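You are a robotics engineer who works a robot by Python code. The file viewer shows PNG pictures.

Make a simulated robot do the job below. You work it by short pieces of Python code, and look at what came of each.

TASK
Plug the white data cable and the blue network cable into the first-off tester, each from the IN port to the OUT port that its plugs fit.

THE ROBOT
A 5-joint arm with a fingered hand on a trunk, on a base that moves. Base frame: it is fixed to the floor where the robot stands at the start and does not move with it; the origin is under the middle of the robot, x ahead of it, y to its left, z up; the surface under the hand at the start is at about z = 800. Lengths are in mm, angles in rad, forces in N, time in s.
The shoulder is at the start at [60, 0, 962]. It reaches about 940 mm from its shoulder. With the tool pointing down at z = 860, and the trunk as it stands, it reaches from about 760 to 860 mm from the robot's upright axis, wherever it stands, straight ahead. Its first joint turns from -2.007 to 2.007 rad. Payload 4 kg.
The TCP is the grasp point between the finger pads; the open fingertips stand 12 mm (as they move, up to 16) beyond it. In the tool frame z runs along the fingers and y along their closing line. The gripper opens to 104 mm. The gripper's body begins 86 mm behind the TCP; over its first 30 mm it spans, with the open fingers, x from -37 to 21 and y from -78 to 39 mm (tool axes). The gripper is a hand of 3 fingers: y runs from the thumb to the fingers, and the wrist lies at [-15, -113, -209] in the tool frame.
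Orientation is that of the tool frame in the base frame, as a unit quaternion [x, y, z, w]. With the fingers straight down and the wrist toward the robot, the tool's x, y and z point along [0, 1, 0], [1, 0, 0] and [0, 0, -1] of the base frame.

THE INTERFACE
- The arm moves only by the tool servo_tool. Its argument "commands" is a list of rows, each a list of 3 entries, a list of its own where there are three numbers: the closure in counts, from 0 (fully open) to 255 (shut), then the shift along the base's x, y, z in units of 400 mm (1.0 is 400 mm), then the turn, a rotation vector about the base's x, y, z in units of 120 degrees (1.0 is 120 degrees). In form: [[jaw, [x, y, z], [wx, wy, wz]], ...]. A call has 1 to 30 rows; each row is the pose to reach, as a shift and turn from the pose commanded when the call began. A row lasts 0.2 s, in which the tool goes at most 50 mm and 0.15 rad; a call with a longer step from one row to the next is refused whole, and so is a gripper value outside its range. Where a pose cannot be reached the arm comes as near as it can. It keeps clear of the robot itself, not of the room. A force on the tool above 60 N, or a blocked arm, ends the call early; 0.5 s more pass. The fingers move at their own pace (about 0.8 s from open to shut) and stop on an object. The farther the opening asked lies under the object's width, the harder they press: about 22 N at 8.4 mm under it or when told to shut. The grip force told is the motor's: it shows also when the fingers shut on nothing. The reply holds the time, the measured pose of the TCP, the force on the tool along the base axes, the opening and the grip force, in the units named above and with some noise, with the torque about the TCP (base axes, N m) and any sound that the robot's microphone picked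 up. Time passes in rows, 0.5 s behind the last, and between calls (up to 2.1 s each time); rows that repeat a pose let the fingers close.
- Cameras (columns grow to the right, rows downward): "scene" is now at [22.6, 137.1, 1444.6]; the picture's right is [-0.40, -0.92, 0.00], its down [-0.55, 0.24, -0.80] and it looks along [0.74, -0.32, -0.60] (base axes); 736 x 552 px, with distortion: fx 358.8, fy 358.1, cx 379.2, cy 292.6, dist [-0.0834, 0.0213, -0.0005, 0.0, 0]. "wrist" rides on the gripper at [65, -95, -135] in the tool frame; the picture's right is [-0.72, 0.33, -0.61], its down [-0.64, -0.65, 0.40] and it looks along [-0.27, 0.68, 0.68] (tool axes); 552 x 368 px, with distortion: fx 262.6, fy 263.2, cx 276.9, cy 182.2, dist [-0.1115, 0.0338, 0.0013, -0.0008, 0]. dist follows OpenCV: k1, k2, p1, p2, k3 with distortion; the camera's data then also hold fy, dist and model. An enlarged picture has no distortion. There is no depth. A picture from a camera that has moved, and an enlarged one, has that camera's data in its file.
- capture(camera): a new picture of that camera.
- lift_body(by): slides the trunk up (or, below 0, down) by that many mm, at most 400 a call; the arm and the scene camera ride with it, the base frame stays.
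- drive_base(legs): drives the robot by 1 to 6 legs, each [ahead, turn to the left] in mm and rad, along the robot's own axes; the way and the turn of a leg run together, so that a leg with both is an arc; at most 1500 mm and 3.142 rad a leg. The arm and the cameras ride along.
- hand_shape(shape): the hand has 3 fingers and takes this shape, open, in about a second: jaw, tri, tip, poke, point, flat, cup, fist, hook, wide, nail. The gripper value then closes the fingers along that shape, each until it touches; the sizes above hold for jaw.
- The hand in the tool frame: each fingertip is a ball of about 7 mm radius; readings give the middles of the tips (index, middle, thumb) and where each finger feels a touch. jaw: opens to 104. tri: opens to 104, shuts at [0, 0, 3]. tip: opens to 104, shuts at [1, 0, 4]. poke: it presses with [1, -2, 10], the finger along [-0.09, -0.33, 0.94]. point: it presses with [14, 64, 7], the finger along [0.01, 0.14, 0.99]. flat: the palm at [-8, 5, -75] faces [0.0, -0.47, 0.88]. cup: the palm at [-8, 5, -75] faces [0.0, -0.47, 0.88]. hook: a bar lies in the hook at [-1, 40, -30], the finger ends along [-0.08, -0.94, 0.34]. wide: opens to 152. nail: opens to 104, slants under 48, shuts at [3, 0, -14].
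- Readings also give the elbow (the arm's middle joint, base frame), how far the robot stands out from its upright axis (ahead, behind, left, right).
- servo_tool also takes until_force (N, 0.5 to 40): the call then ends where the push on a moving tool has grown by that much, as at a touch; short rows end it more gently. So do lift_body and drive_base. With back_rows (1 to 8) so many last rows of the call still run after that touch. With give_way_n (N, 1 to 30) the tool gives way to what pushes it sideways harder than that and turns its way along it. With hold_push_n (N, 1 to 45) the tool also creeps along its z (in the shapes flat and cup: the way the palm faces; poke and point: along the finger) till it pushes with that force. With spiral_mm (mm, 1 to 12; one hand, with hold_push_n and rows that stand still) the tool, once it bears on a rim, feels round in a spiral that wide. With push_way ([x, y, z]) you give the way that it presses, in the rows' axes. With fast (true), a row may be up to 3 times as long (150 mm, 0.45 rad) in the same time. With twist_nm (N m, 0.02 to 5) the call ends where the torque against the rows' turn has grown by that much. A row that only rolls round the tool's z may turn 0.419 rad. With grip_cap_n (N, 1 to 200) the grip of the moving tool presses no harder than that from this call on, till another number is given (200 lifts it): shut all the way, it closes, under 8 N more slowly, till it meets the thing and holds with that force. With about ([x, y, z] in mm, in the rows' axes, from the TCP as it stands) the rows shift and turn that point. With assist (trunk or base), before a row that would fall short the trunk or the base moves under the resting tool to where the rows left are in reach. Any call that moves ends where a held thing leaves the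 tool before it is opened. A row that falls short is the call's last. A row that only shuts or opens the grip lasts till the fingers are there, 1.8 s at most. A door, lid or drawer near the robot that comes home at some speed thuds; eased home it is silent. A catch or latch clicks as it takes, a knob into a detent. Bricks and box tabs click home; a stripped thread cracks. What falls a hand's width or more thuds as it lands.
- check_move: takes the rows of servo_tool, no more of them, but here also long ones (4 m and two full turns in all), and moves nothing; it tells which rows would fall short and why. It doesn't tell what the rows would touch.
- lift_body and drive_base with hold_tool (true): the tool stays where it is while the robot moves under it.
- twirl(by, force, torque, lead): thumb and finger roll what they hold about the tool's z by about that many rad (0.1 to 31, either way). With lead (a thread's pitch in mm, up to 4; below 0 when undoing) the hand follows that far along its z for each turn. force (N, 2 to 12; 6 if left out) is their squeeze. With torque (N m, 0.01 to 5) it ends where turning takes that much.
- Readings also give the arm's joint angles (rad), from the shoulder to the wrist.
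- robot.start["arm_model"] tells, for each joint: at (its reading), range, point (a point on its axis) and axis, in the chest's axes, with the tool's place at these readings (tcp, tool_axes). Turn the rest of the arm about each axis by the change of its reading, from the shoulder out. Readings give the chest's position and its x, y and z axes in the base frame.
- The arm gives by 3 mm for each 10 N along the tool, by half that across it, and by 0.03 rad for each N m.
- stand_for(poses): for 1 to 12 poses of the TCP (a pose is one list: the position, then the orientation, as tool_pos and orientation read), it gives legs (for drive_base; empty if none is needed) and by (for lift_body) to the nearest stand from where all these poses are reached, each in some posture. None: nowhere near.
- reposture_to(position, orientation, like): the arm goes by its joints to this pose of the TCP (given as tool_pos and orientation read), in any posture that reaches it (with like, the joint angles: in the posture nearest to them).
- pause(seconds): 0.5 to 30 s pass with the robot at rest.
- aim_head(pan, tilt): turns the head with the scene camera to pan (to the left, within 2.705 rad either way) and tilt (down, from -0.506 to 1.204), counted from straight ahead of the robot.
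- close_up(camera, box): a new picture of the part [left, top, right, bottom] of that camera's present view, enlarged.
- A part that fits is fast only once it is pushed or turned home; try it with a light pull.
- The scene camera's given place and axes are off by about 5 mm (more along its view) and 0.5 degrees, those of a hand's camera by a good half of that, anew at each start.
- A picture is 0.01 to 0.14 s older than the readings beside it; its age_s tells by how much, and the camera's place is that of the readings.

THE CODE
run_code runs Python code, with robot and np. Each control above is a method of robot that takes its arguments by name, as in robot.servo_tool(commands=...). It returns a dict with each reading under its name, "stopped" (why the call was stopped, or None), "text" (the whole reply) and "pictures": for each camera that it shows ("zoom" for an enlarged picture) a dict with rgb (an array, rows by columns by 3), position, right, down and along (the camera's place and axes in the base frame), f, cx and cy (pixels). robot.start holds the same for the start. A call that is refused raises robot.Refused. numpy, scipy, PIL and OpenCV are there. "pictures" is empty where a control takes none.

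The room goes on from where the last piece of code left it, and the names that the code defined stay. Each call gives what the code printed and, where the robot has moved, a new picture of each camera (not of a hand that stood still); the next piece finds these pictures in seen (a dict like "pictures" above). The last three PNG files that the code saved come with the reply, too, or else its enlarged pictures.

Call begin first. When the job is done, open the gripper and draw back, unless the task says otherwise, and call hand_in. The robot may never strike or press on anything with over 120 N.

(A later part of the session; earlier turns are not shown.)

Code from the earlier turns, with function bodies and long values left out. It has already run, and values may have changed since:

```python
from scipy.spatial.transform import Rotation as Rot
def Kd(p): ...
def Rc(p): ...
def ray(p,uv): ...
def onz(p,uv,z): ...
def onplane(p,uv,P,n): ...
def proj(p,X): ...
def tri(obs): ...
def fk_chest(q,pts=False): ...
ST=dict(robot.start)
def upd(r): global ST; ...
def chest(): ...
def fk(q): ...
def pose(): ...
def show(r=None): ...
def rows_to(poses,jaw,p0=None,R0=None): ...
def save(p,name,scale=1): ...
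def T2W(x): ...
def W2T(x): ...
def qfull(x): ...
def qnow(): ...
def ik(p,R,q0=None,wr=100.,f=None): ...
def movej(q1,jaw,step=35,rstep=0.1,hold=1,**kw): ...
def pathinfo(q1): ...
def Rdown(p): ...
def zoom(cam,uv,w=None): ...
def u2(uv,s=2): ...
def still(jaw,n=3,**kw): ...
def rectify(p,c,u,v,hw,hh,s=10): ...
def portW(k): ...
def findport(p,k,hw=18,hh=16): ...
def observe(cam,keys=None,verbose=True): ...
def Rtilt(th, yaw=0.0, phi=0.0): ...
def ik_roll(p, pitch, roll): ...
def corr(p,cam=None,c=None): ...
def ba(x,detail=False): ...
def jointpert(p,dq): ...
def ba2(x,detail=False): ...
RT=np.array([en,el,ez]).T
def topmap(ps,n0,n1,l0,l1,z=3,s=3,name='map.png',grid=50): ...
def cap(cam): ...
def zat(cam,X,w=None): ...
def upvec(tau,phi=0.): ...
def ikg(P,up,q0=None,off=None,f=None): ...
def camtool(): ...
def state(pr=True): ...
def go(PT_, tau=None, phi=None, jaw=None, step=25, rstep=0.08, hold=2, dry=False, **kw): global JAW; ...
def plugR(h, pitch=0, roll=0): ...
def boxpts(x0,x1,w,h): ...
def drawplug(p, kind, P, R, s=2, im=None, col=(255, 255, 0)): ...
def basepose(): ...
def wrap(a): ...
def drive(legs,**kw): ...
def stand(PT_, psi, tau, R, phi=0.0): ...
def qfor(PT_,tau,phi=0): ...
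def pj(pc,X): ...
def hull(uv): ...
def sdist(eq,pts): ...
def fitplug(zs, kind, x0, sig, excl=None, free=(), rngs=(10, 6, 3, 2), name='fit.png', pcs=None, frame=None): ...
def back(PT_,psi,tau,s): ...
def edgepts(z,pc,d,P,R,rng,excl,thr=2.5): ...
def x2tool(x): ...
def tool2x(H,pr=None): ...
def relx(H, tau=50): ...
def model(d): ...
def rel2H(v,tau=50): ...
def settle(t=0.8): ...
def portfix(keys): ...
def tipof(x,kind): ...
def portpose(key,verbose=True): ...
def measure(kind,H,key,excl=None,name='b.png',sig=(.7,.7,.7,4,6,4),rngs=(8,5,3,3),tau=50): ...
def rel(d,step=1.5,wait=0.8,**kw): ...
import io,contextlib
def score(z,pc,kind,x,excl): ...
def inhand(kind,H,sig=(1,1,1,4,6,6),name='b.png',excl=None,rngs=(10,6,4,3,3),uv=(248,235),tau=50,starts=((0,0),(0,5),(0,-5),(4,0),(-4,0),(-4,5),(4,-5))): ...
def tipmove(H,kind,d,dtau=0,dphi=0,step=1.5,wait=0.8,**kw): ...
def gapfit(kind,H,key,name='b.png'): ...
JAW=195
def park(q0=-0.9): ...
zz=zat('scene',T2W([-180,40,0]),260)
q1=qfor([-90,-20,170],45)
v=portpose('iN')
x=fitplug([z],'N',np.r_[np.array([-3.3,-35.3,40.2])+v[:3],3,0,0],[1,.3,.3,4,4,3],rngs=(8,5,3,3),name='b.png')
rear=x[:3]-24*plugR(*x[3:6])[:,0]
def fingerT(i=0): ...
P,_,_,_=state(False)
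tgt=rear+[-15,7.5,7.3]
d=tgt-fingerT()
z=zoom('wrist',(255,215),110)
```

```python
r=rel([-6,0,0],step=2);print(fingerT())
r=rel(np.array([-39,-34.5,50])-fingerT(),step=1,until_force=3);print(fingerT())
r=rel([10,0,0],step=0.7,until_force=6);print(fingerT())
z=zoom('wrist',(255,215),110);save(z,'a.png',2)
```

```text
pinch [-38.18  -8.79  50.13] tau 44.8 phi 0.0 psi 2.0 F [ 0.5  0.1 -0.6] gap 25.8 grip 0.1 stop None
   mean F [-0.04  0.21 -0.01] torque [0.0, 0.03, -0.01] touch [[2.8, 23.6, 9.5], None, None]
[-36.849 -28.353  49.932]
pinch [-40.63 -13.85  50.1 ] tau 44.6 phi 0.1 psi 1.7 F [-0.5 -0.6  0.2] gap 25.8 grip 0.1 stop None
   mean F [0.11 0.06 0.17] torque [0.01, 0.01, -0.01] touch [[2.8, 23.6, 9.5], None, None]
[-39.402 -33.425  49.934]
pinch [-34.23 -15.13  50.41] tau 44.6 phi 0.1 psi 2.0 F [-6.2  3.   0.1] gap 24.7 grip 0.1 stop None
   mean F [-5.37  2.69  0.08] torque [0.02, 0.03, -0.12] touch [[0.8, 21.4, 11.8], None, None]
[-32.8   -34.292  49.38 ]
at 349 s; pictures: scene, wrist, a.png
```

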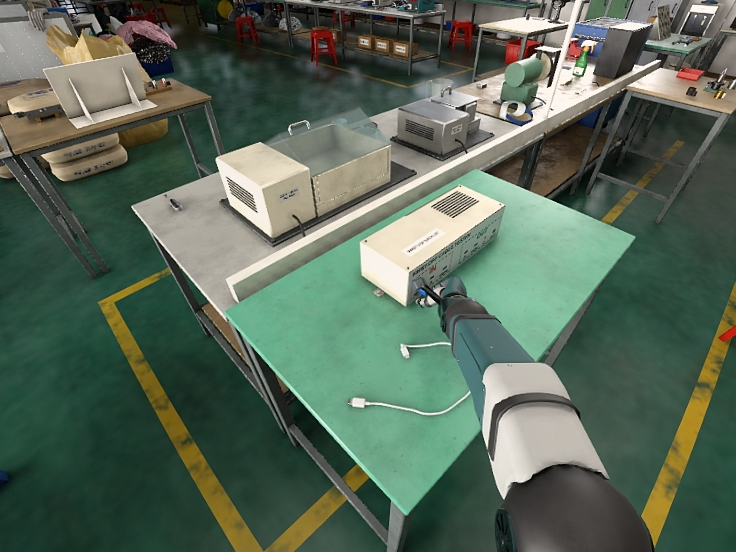

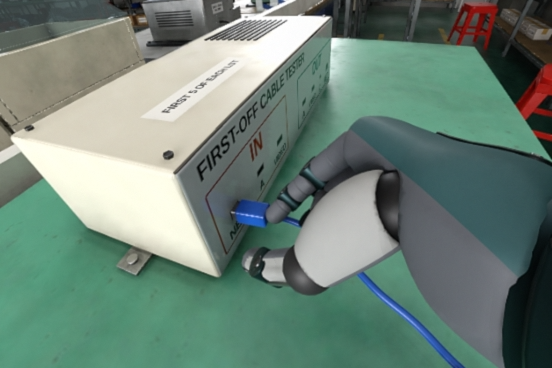

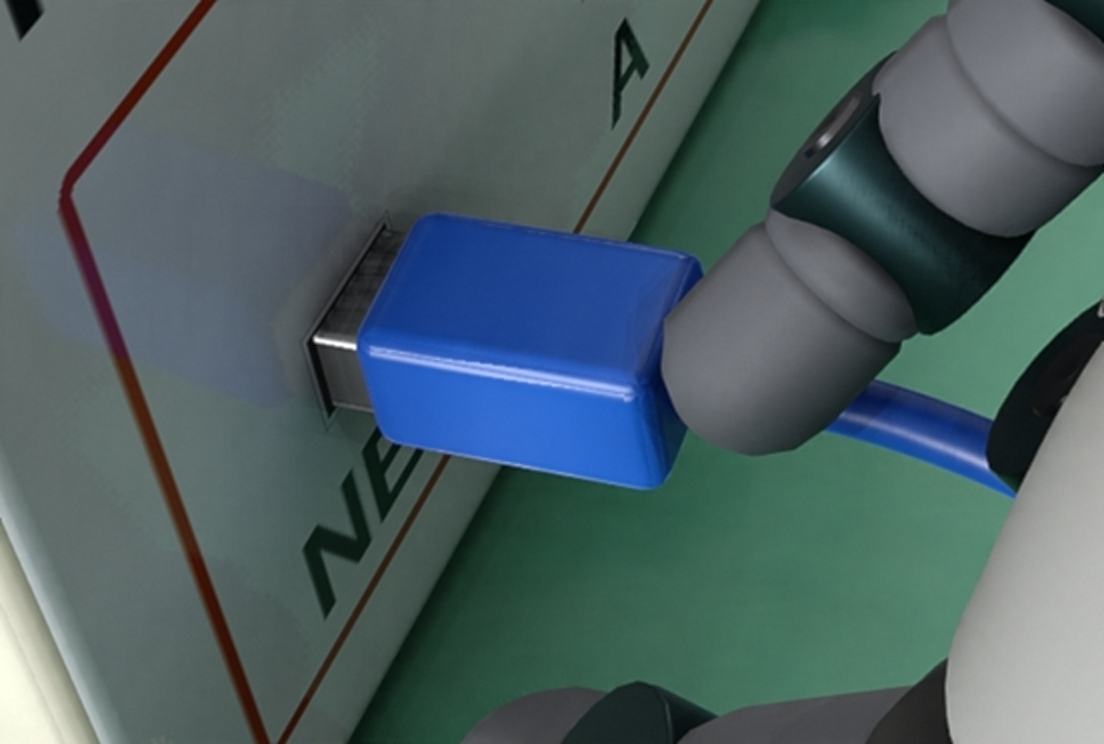

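```python
def meanF(): return np.array(ST['mean force'])@RT
def pushup(Fmax,dn=2.0,nmax=10,Fl=0.,Fz=0.,shots=True,uv=(250,210),w=70):
    ims=[]
    for i in range(nmax):
        F=meanF()
        if -F[0]>=Fmax: break
        d=[dn,np.clip(0.5*(F[1]-Fl)+0.35*dn,-2,2.5),np.clip(0.3*(F[2]-Fz),-1,1)]
        r=rel(d,step=0.7,until_force=12)
        for k in r:
            if 'sound' in k or 'hear' in k: print('SOUND',k,r[k])
        if shots: ims.append(zoom('wrist',uv,w)['rgb'])
    if ims:
        ims=ims[-6:]
        while len(ims)%2: ims.append(ims[0]*0)
        save(np.vstack([np.hstack(ims[i:i+2]) for i in range(0,len(ims),2)]),'a.png')
pushup(24,nmax=6)
```

```text
pinch [-33.76 -14.23  51.47] tau 44.9 phi 0.2 psi 1.9 F [-9.6  3.5  1.3] gap 22.3 grip 0.0 stop None
   mean F [-9.19  3.07  0.73] torque [0.07, 0.07, -0.19] touch [[1.2, 22.7, 11.4], None, None]
pinch [-34.44 -12.8   50.8 ] tau 44.7 phi -0.0 psi 2.0 F [-11.5   0.9   0.5] gap 25.3 grip 0.0 stop None
   mean F [-11.46   0.56   0.72] torque [0.04, 0.06, -0.3] touch [[0.2, 22.6, 12.1], None, None]
pinch [-30.49 -11.53  51.18] tau 44.8 phi -0.1 psi 2.2 F [-10.6   2.2   1.4] gap 24.7 grip 0.1 stop None
   mean F [-10.12   1.16   1.29] torque [0.06, 0.07, -0.19] touch [[2.7, 20.9, 12.2], None, None]
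   >> heard: snap
SOUND heard snap
pinch [-31.95 -11.34  52.04] tau 44.7 phi -0.1 psi 2.3 F [-12.6   0.9   0.3] gap 25.1 grip 0.0 stop None
   mean F [-12.36   1.28   0.68] torque [0.07, 0.07, -0.25] touch [[1.8, 21.3, 11.8], None, None]
pinch [-31.62 -11.18  52.28] tau 44.8 phi -0.2 psi 2.3 F [-15.1   0.5   1.4] gap 25.9 grip 0.3 stop None
   mean F [-15.61   0.19   0.92] torque [0.02, 0.09, -0.34] touch [[1.6, 21.5, 11.2], None, None]
pinch [-32.15 -11.22  52.52] tau 44.7 phi -0.1 psi 2.3 F [-19.1  -0.6   0.6] gap 23.4 grip 0.0 stop None
   mean F [-18.73   0.26   0.61] torque [0.08, 0.1, -0.39] touch [[1.8, 21.6, 11.7], None, None]
at 363 s; pictures: scene, wrist, a.png
```

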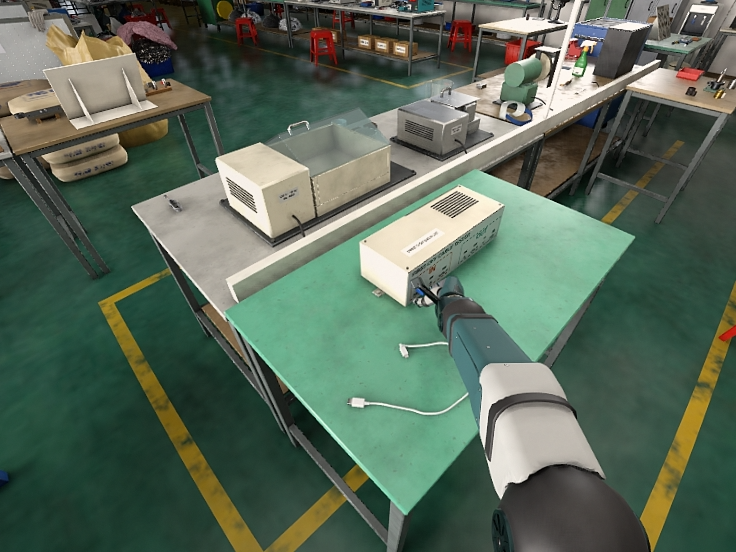

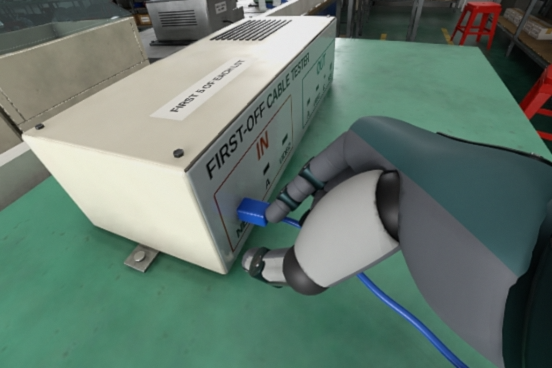

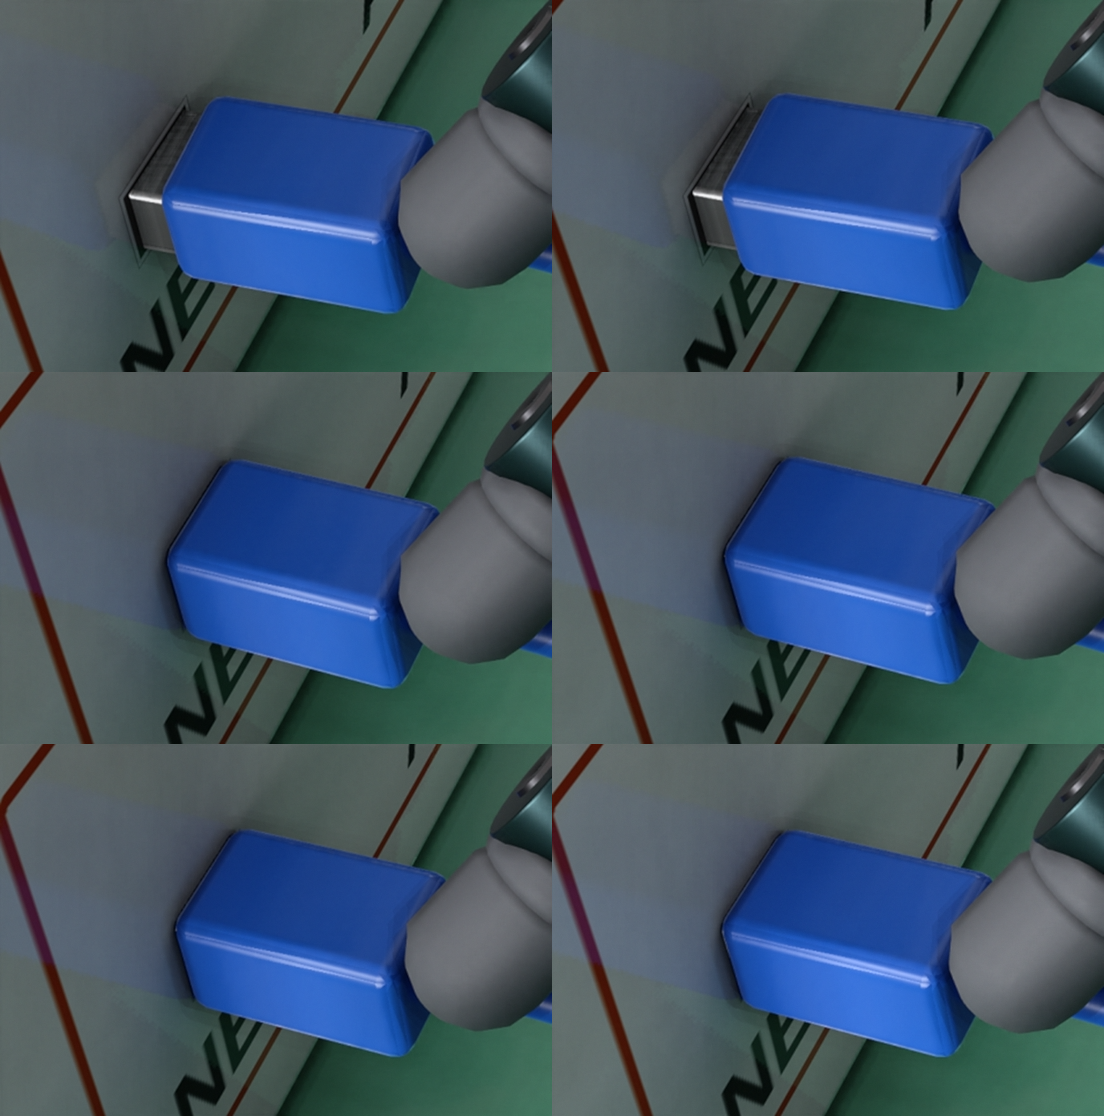

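```python
r=rel([-12,-4,0],step=2)
r=rel([-25,0,25],step=5)
r=go([-200,-30,120],48,0,jaw=170,step=25)
r=go([-420,20,100],50,0,step=25);settle();state();print(qnow(),ST['elbow'])
r=upd(robot.aim_head(pan=1.3,tilt=0.95))
```

```text
pinch [-30.86 -10.26  51.21] tau 44.9 phi 0.3 psi 2.3 F [-0.   0.3 -0.2] gap 25.1 grip 0.1 stop None
   mean F [-0.03 -0.01 -0.02] torque [0.02, 0.02, -0.02] touch [[1.8, 21.6, 11.7], None, None]
pinch [-55.17  -9.98  75.78] tau 44.9 phi 0.4 psi 1.1 F [-0.3 -0.3  0. ] gap 25.1 grip 0.1 stop None
   mean F [ 0.02 -0.3   0.12] torque [-0.03, 0.03, 0.0] touch [[1.8, 21.6, 11.7], None, None]
pinch [-421.41   21.16  100.76] tau 49.9 phi -0.1 psi -27.1 F [ 0.5 -0.1  0.1] gap 34.4 grip 0.1 stop None
[-1.026  0.197  0.     2.302  0.    -0.386  1.107] [345.2, 251.2, 1286.9]
at 375 s; pictures: scene, wrist
```

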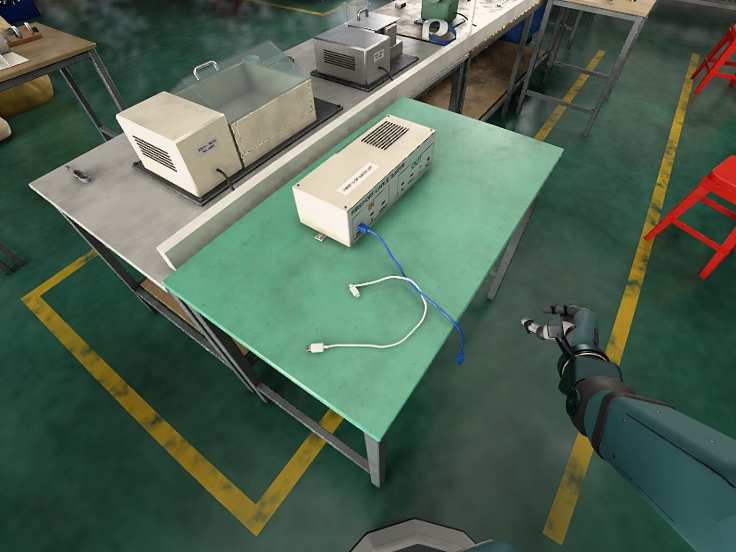

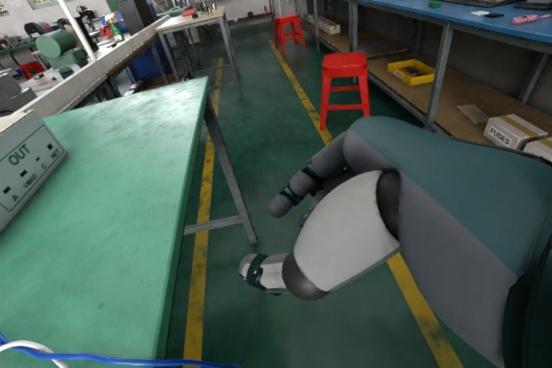

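```python
def driveto(n,l,hend,reverse=False):
    b,h=basepose();d=np.array([n,l])-b;a=np.degrees(np.arctan2(d[1],d[0]))+(180 if reverse else 0)
    r=drive([[0,wrap(a-h)]]);b,h=basepose();D=(np.array([n,l])-b)@[np.cos(np.radians(h)),np.sin(np.radians(h))]
    r=drive([[D,0]]);b,h=basepose()
    if hend is not None: r=drive([[0,wrap(hend-h)]])
    return r
S6=zat('scene',T2W([-320,35,-130]),122)
driveto(-835,530,-112);state()
r=go([-430,45,0],50,0,step=25);r=go([-410,45,-70],50,0,step=20);settle();state()
r=upd(robot.aim_head(pan=1.3,tilt=0.9))
S7=zat('scene',T2W([-320,35,-130]),122);save(S6,'a.png');save(S7,'b.png')
```

```text
base (array([-593.662,  572.686]), np.float64(-170.06079247648157)) [412.2, 381.1, 2.885] [412.5, 380.4, 961.2] None
base (array([-835.137,  529.998]), np.float64(-170.03717035002575)) [177.3, 441.4, 2.883] [175.3, 442.6, 962.5] None
base (array([-836.842,  529.874]), np.float64(-112.21802414652588)) [175.4, 442.2, -2.387] [173.7, 443.2, 960.8] None
pinch [-498.16   59.06  101.  ] tau 50.0 phi -0.3 psi -8.9 F [ 0.5  0.3 -0.5] gap 34.4 grip 0.0 stop None
pinch [-409.71   45.45  -69.79] tau 49.9 phi 0.1 psi -2.9 F [-0.   0.1  0.1] gap 34.4 grip 0.0 stop None
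at 387 s; pictures: scene, wrist, a.png, b.png
```

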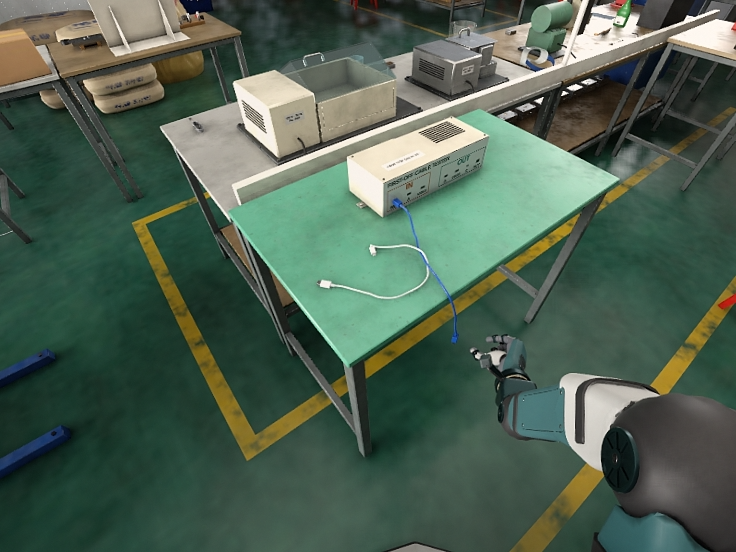

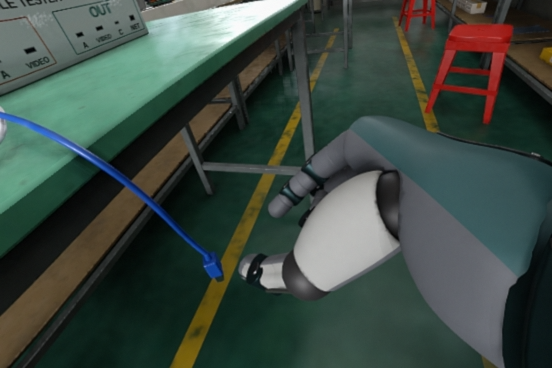

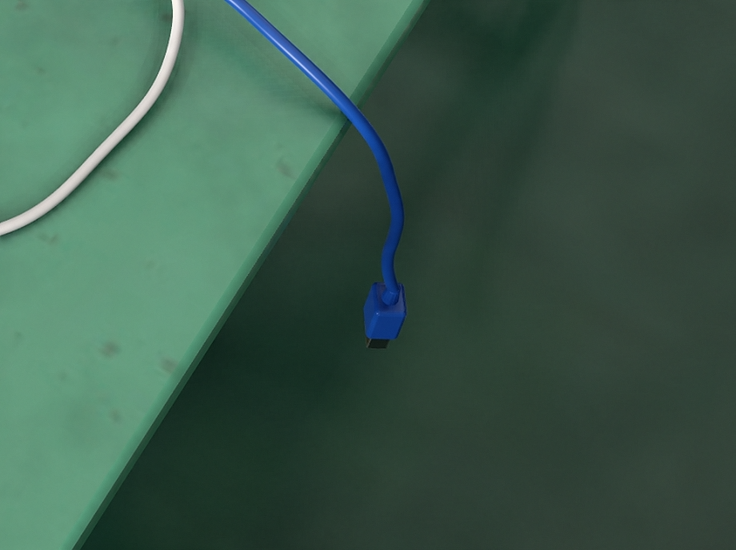

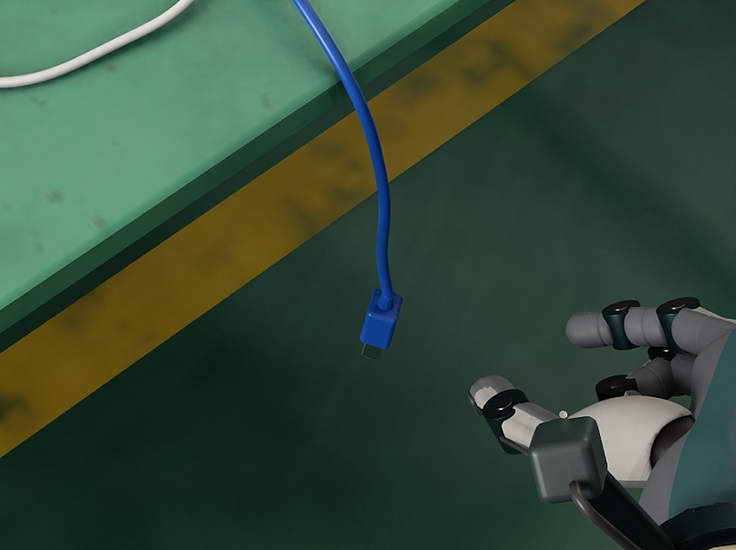

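```python
W7=zoom('wrist',(212,267),92);Wf=corr(cap('wrist'))
Pc,e=tri([(corr(S6),(385,312)),(corr(S7),(381,322)),(Wf,(212,266))]);print(W2T(Pc),e)
FR=np.eye(3)
_plugR=lambda h,pitch=0,roll=0: Rot.from_euler('ZYX',[h,-pitch,roll],degrees=True).as_matrix()
def plugR(h,pitch=0,roll=0): return FR@_plugR(h,pitch,roll)
FR=_plugR(180,-90,0);print(FR)
c=[]
for roll in range(-90,90,15):
    x0=np.r_[W2T(Pc)+[0,0,-12],0,0,roll]
    with contextlib.redirect_stdout(io.StringIO()): x=fitplug([W7,S7],'N',x0,[3,3,3,10,10,10],rngs=(14,8,5,3),name=None)
    c.append((score(W7,corr(W7),'N',x,None),score(S7,corr(S7),'N',x,None),x));print(roll,int(c[-1][0]),int(c[-1][1]),x.round(1))
c.sort(key=lambda t:-t[0]-t[1]);x=fitplug([W7,S7],'N',c[0][2],[3,3,3,10,10,10],rngs=(4,3),name='a.png')
```

```text
[-334.766   36.105 -148.217] [0.73, 1.26, 0.67]
[[-0. -0. -1.]
 [ 0. -1.  0.]
 [-1.  0.  0.]]
-90 32 11 [-337.7   39.1 -152.8    0.9   -6.8  -59.5]
-75 32 11 [-337.4   38.9 -153.1    0.6   -6.5  -59.3]
-60 41 11 [-336.5   38.8 -153.5   -2.    -8.4  -54.5]
-45 113 25 [-334.2   34.7 -159.9    1.5   -1.5  -33.7]
-30 113 24 [-334.1   34.7 -160.     1.5   -1.5  -33.7]
-15 113 24 [-334.1   34.7 -160.     1.5   -1.6  -33.7]
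0 113 24 [-334.1   34.6 -160.1    1.5   -1.5  -33.6]
15 41 11 [-332.1   35.8 -163.5   -7.8   -0.7   41.6]
30 68 12 [-331.4   34.3 -164.9   -7.4   -1.2   55.3]
45 68 11 [-331.4   34.4 -164.9   -7.3   -1.3   55.5]
60 68 11 [-331.4   34.4 -164.9   -7.2   -1.4   55.6]
75 68 13 [-331.2   34.2 -165.2   -7.3   -1.3   55.7]
fit [-334.1    34.65 -160.04    1.54   -1.54  -33.63] sd [0.2  0.17 0.37 0.21 0.22 0.32] med res 0.74 194
at 387 s; pictures: a0.png, a1.png
```

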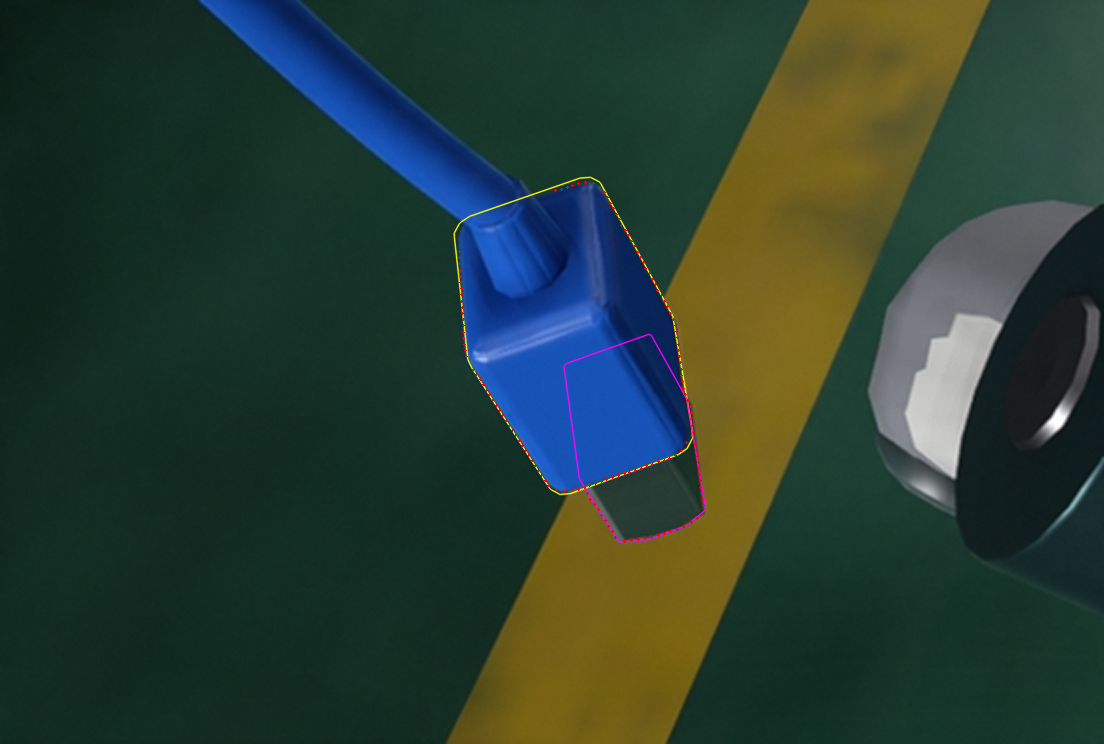

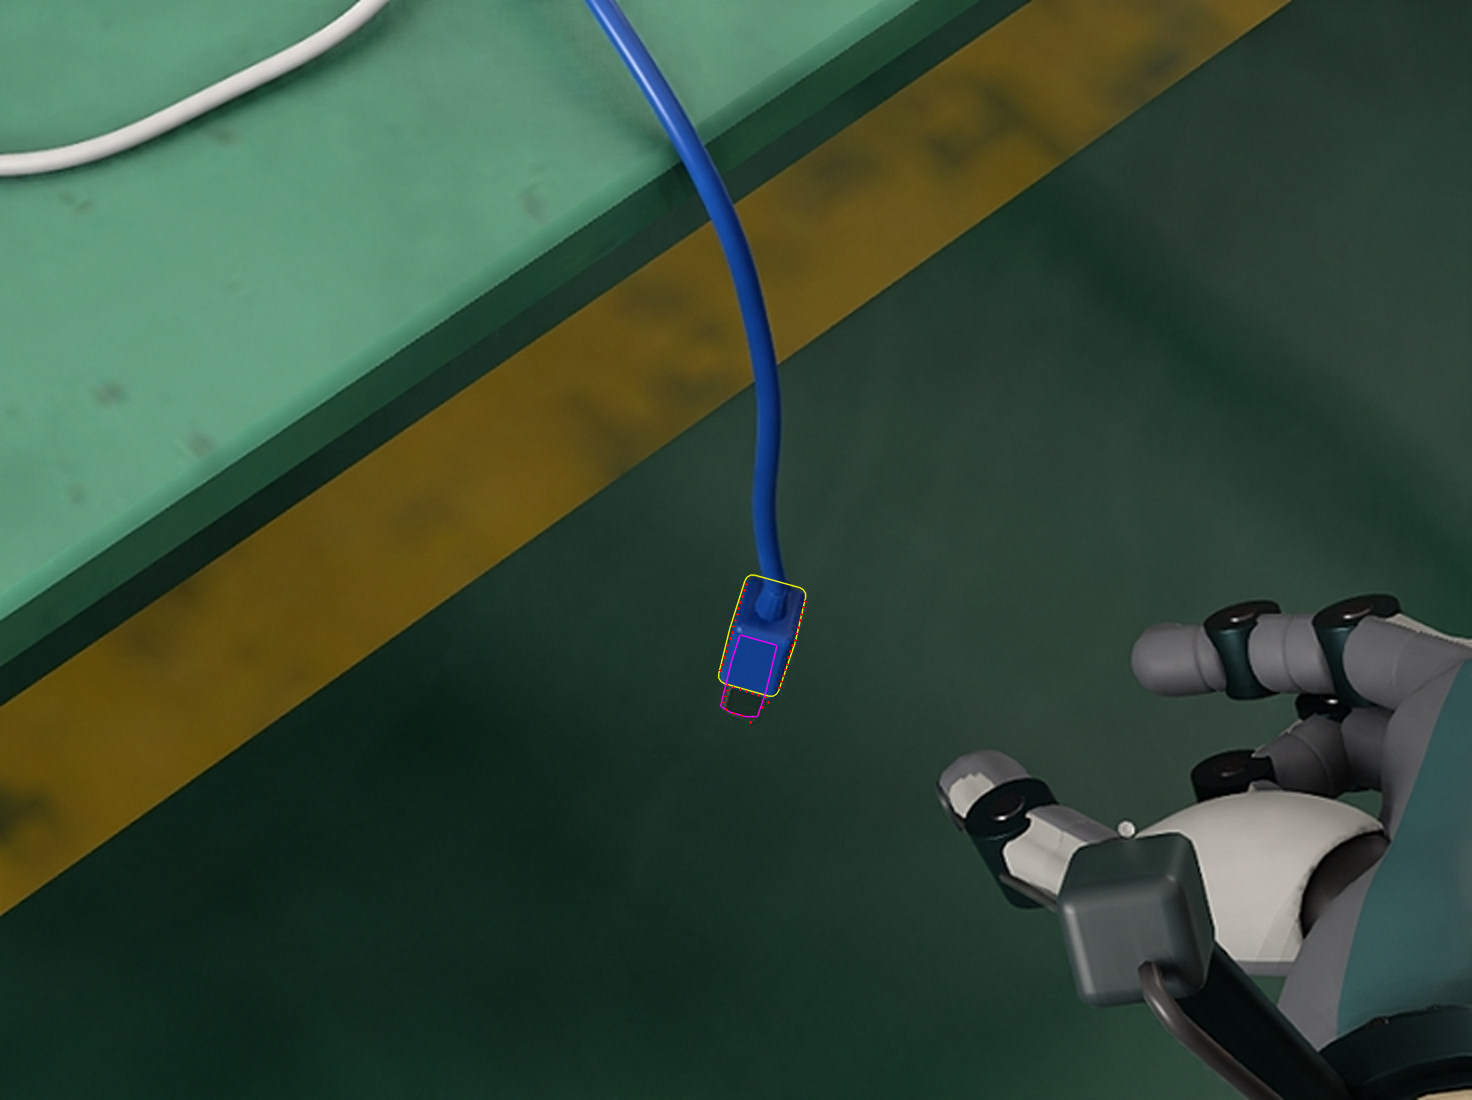

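```python
XB2=x.copy();G=XB2[:3]-13.5*plugR(*XB2[3:6])[:,0];print(G)
sh,a,q,e=stand(G,33.6,48,600);print(sh,a,q,e)
r=go([-470,45,-60],50,0,step=25);r=go([-470,45,130],48,0,step=25)
hend=-88;c=sh-60*np.array([np.cos(np.radians(hend)),np.sin(np.radians(hend))]);print(c)
driveto(c[0],c[1],hend);state()
```

```text
[-334.464   35.01  -146.548]
[-928.739  117.697] -7.921316020868105 [ 0.068  0.955  0.     2.002  0.    -0.823  1.074] 2.6354319146514305e-13
[-930.833  177.661]
base (array([-836.751,  529.915]), np.float64(-104.74624234788044)) [175.3, 442.1, -2.261] [173.8, 443.2, 960.8] None
base (array([-929.802,  175.092]), np.float64(-104.7059191801012)) [-60.0, 157.7, -2.257] [-59.1, 159.8, 962.5] None
base (array([-929.76 ,  175.001]), np.float64(-87.97409335818566)) [-59.3, 157.2, -1.966] [-59.1, 159.7, 962.5] None
pinch [-395.98 -117.93  129.28] tau 48.2 phi 0.2 psi 17.8 F [ 0.4 -0.5 -1.1] gap 34.4 grip 0.0 stop None
at 396 s; pictures: scene, wrist
```

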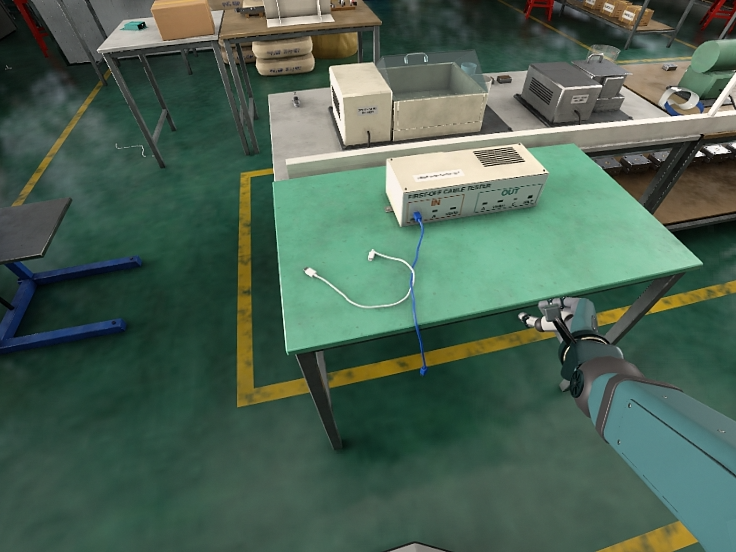

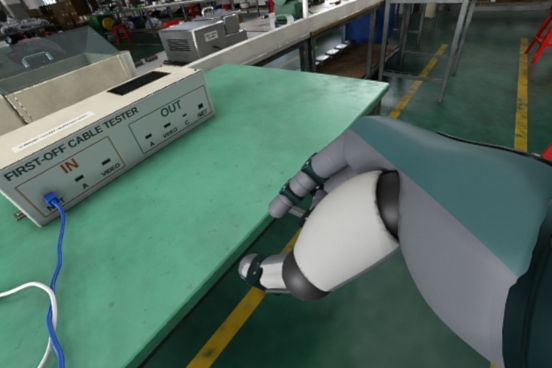

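```python
hd=np.array([np.cos(np.radians(33.6)),np.sin(np.radians(33.6)),0])
A=G-50*hd+[0,0,15]
print(go([A[0]-15,A[1],130],48,0,dry=True),go([A[0]-15,A[1],-50],48,0,dry=True),go(A,48,0,dry=True))
r=go([A[0]-15,A[1],130],48,0,step=25);r=go([A[0]-15,A[1],-60],48,0,step=25,until_force=10);r=go(A,48,0,step=15,until_force=10);settle();state()
W7=zat('wrist',T2W(G));S7=zat('scene',T2W(G),122)
x=fitplug([W7,S7],'N',XB2,[3,3,3,5,5,5],rngs=(24,14,8,5,3,3),name='a.png')
```

```text
[-1.262  0.122  0.     2.271  0.    -0.257  1.073] [-1.262  0.622  0.     2.284  0.    -0.77   1.073] [-1.269  0.888  0.     2.146  0.    -0.898  1.073]
pinch [-377.86    8.52 -132.25] tau 48.4 phi 0.1 psi 30.1 F [ 0.9 -0.3  0.1] gap 34.4 grip 0.1 stop None
fit [-331.99   33.31 -164.89    0.36   -0.29  -31.91] sd [0.18 0.04 0.23 0.08 0.2  0.35] med res 0.47 248
at 410 s; pictures: scene, wrist, a0.png, a1.png
```

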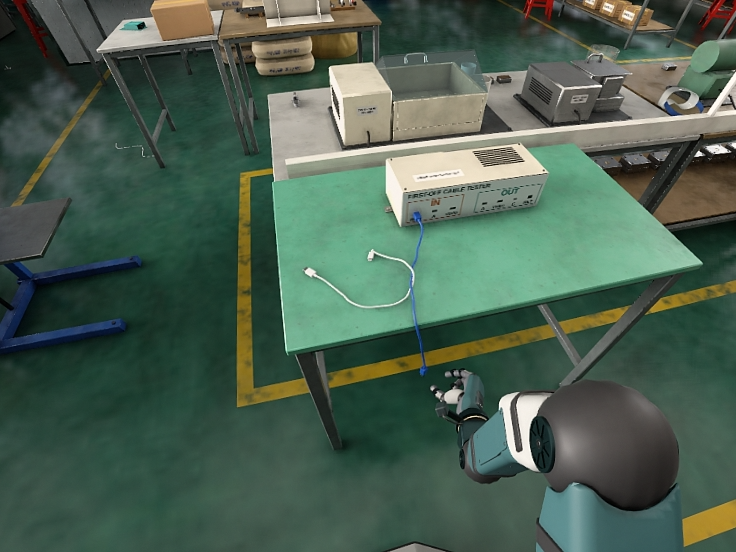

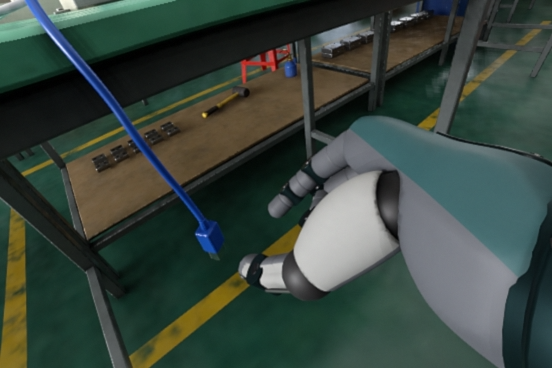

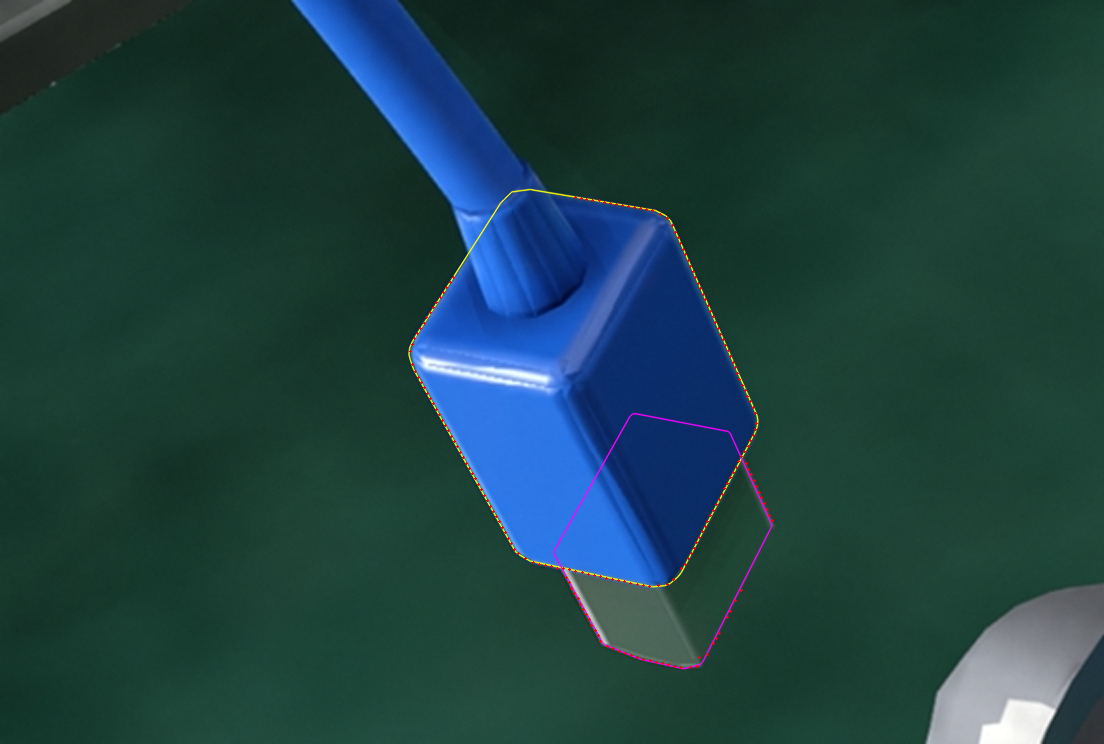

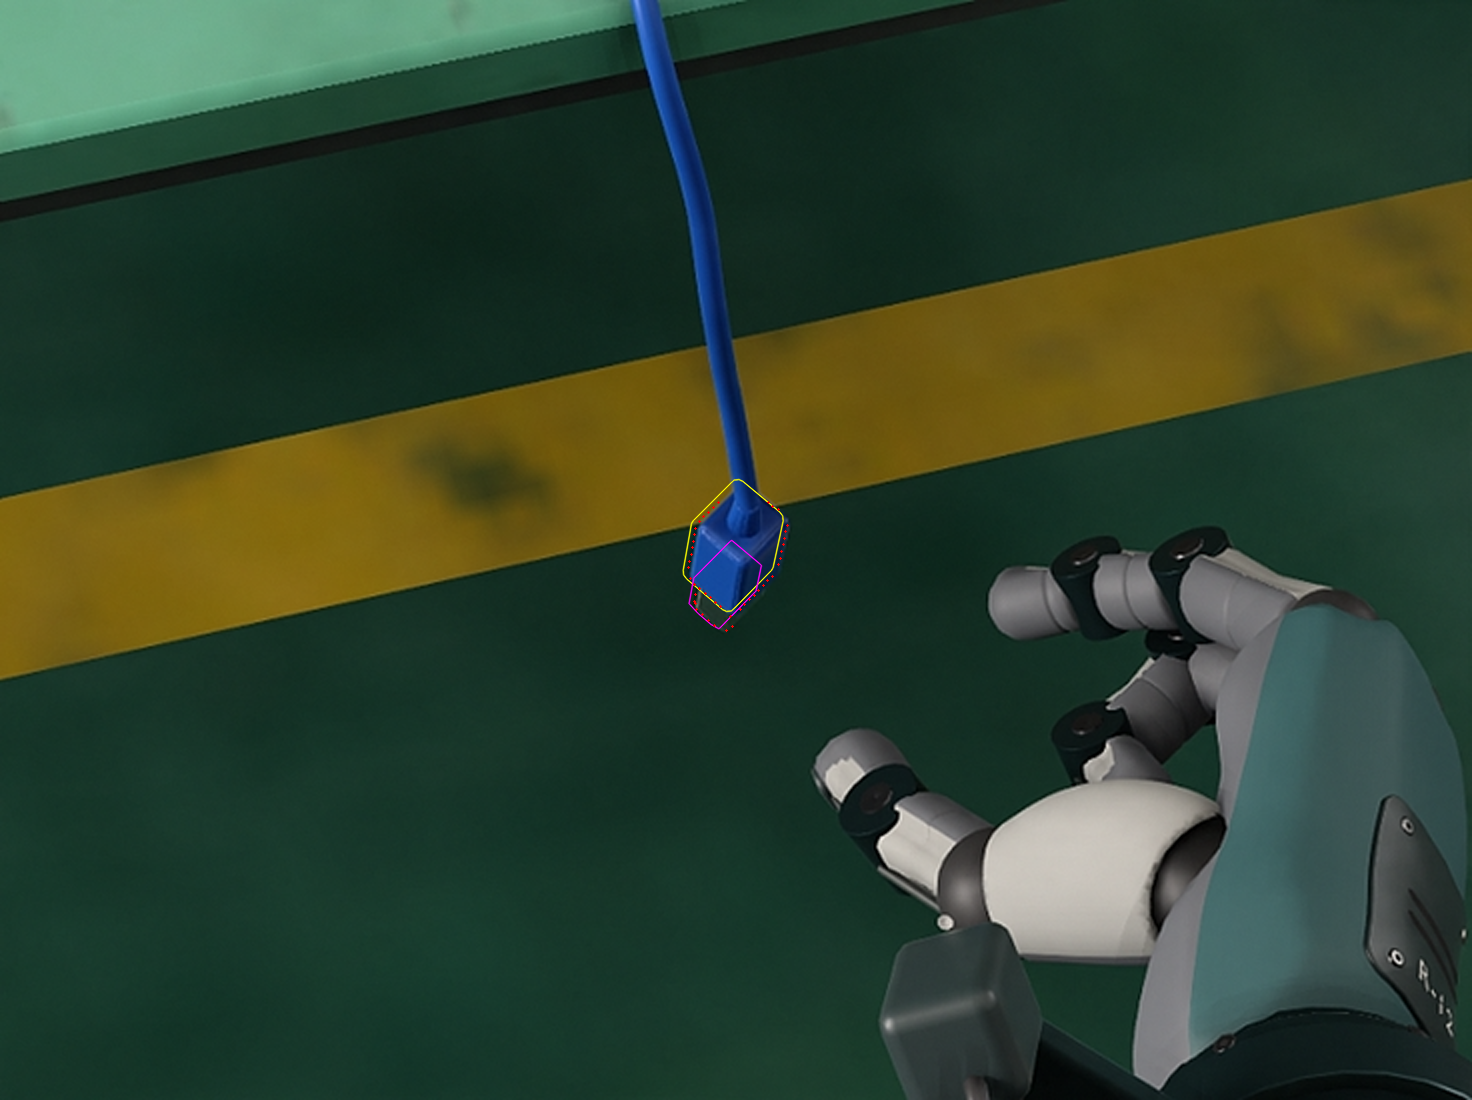

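```python
XB2=x.copy();G=XB2[:3]-14*plugR(*XB2[3:6])[:,0]
r=go(G-16*hd,46,0,step=6);settle();state()
W7=zat('wrist',T2W(G));x=fitplug([W7],'N',XB2,[3,3,3,3,3,3],rngs=(24,14,8,5,3,3),name='a.png')
XB2=x.copy();G=XB2[:3]-14*plugR(*XB2[3:6])[:,0]
r=go(G,46,0,step=3);settle();state()
W7=zoom('wrist',(255,235));x=fitplug([W7],'N',XB2,[2,2,2,3,3,3],rngs=(14,8,5,3,3),name='b.png',excl=[[[(430,560),(560,480),(1104,480),(1104,744),(430,744)]]])
G=x[:3]-14*plugR(*x[3:6])[:,0];print(G)
```

```text
pinch [-345.4    22.53 -150.27] tau 46.1 phi -0.1 psi 33.4 F [-0.4 -0.3  0.1] gap 34.4 grip 0.0 stop None
fit [-331.35   30.97 -165.71    0.13    0.37  -31.54] sd [0.13 0.05 0.21 0.11 0.2  0.25] med res 0.27 206
pinch [-330.69   31.77 -150.91] tau 46.0 phi -0.0 psi 34.5 F [0.  0.  0.7] gap 34.4 grip 0.0 stop None
fit [-331.6    31.84 -165.14    0.14    0.97  -32.06] sd [0.25 0.14 0.3  0.28 0.35 0.43] med res 0.34 103
[-331.363   31.874 -151.139]
at 416 s; pictures: scene, wrist, a0.png, b0.png
```

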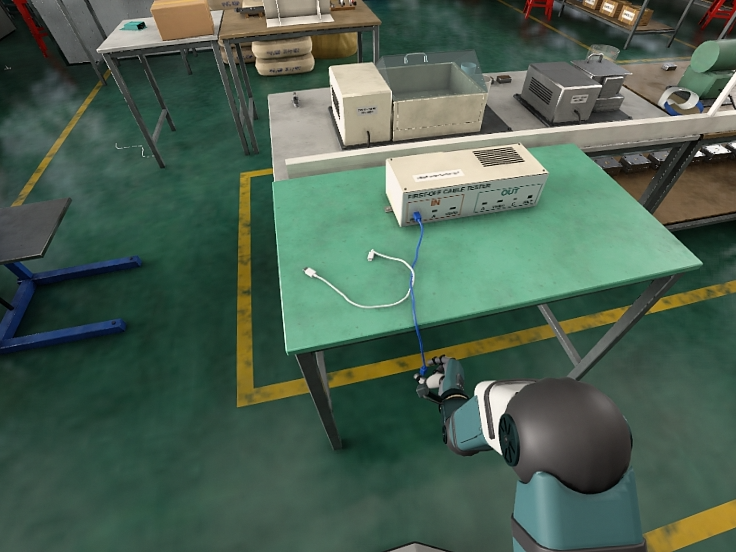

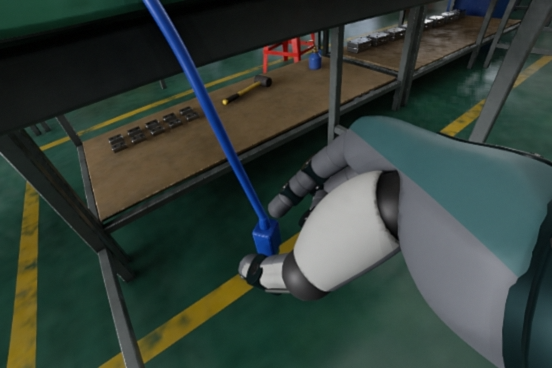

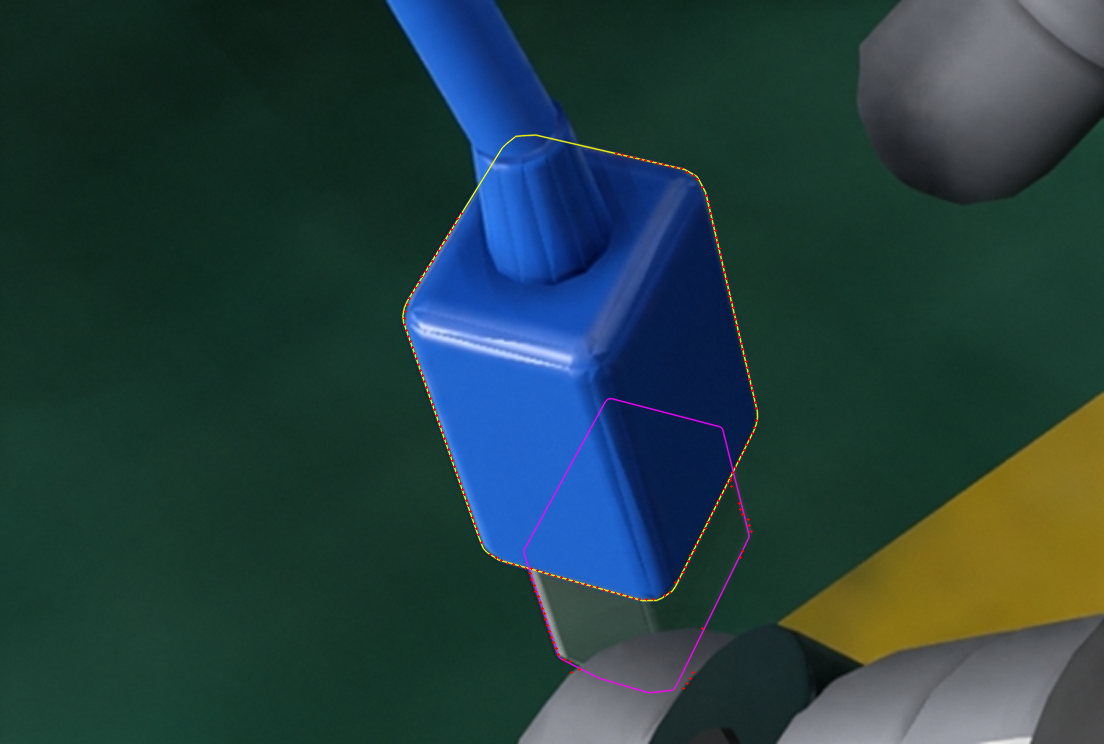

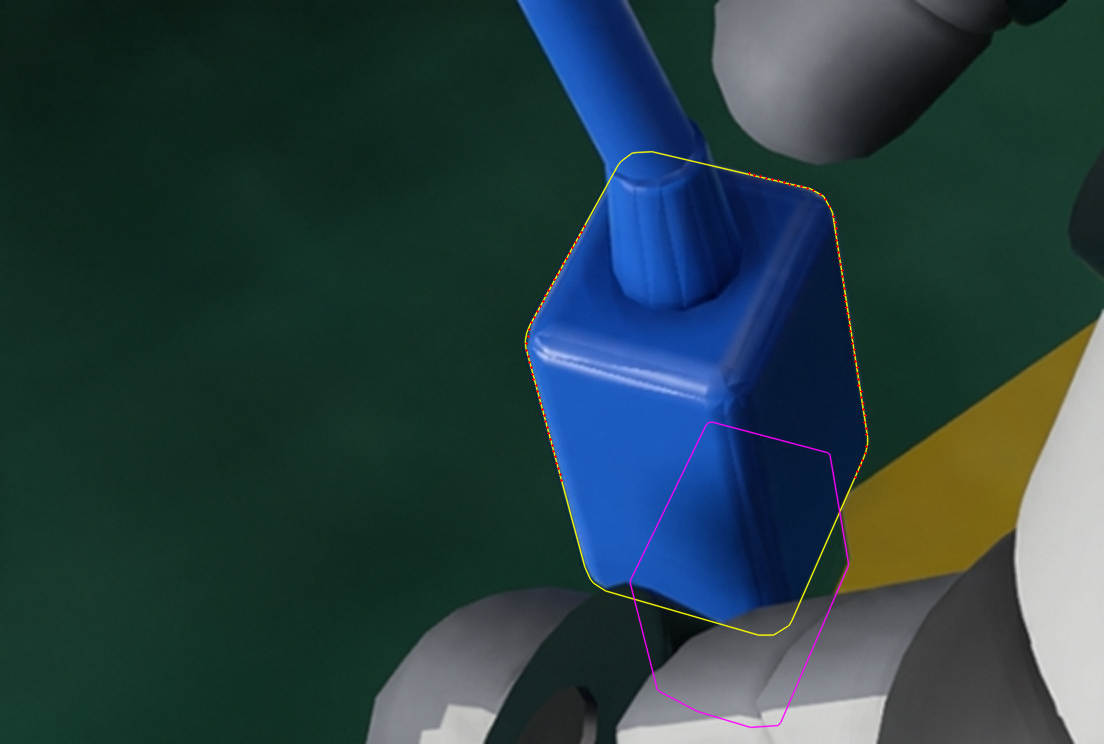

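```python
r=still(205,3);JAW=255;r=still(255,8,grip_cap_n=4);state();r=still(255,6,grip_cap_n=200);state();print(r.get('touch'),r['fingertips'])
W7=zoom('wrist',(255,235));save(W7,'a.png',2)
THB=[(420,520),(470,430),(560,370),(650,335),(720,345),(770,375),(1000,360),(1104,340),(1104,744),(420,744)]
x=fitplug([W7],'N',x,[2,2,2,3,3,3],rngs=(14,8,5,3,3),name='b.png',excl=[[THB]])
HB=x2tool(x);print(HB)
```

```text
pinch [-330.73   31.86 -151.02] tau 46.0 phi -0.0 psi 34.5 F [ 0.1  0.3 -0.5] gap 9.2 grip 4.1 stop None
pinch [-330.73   31.86 -151.02] tau 46.0 phi -0.0 psi 34.5 F [0.4 0.4 0.2] gap 8.7 grip 22.3 stop None
[[2.4, 6.7, 4.3], None, [1.3, -8.0, 2.6]] [[1.6, 11.0, 4.6], [-8.9, -1.6, -58.3], [1.2, -12.1, 1.7]]
fit [-330.74   31.2  -163.86   -0.02   -0.51  -37.17] sd [0.94 0.52 0.65 0.92 1.52 0.76] med res 0.4 77
(array([-9.306, -0.149, 12.05 ]), array([[-0.714,  0.037, -0.699],
       [ 0.006,  0.999,  0.047],
       [ 0.7  ,  0.03 , -0.714]]))
at 421 s; pictures: scene, wrist, a.png, b0.png
```

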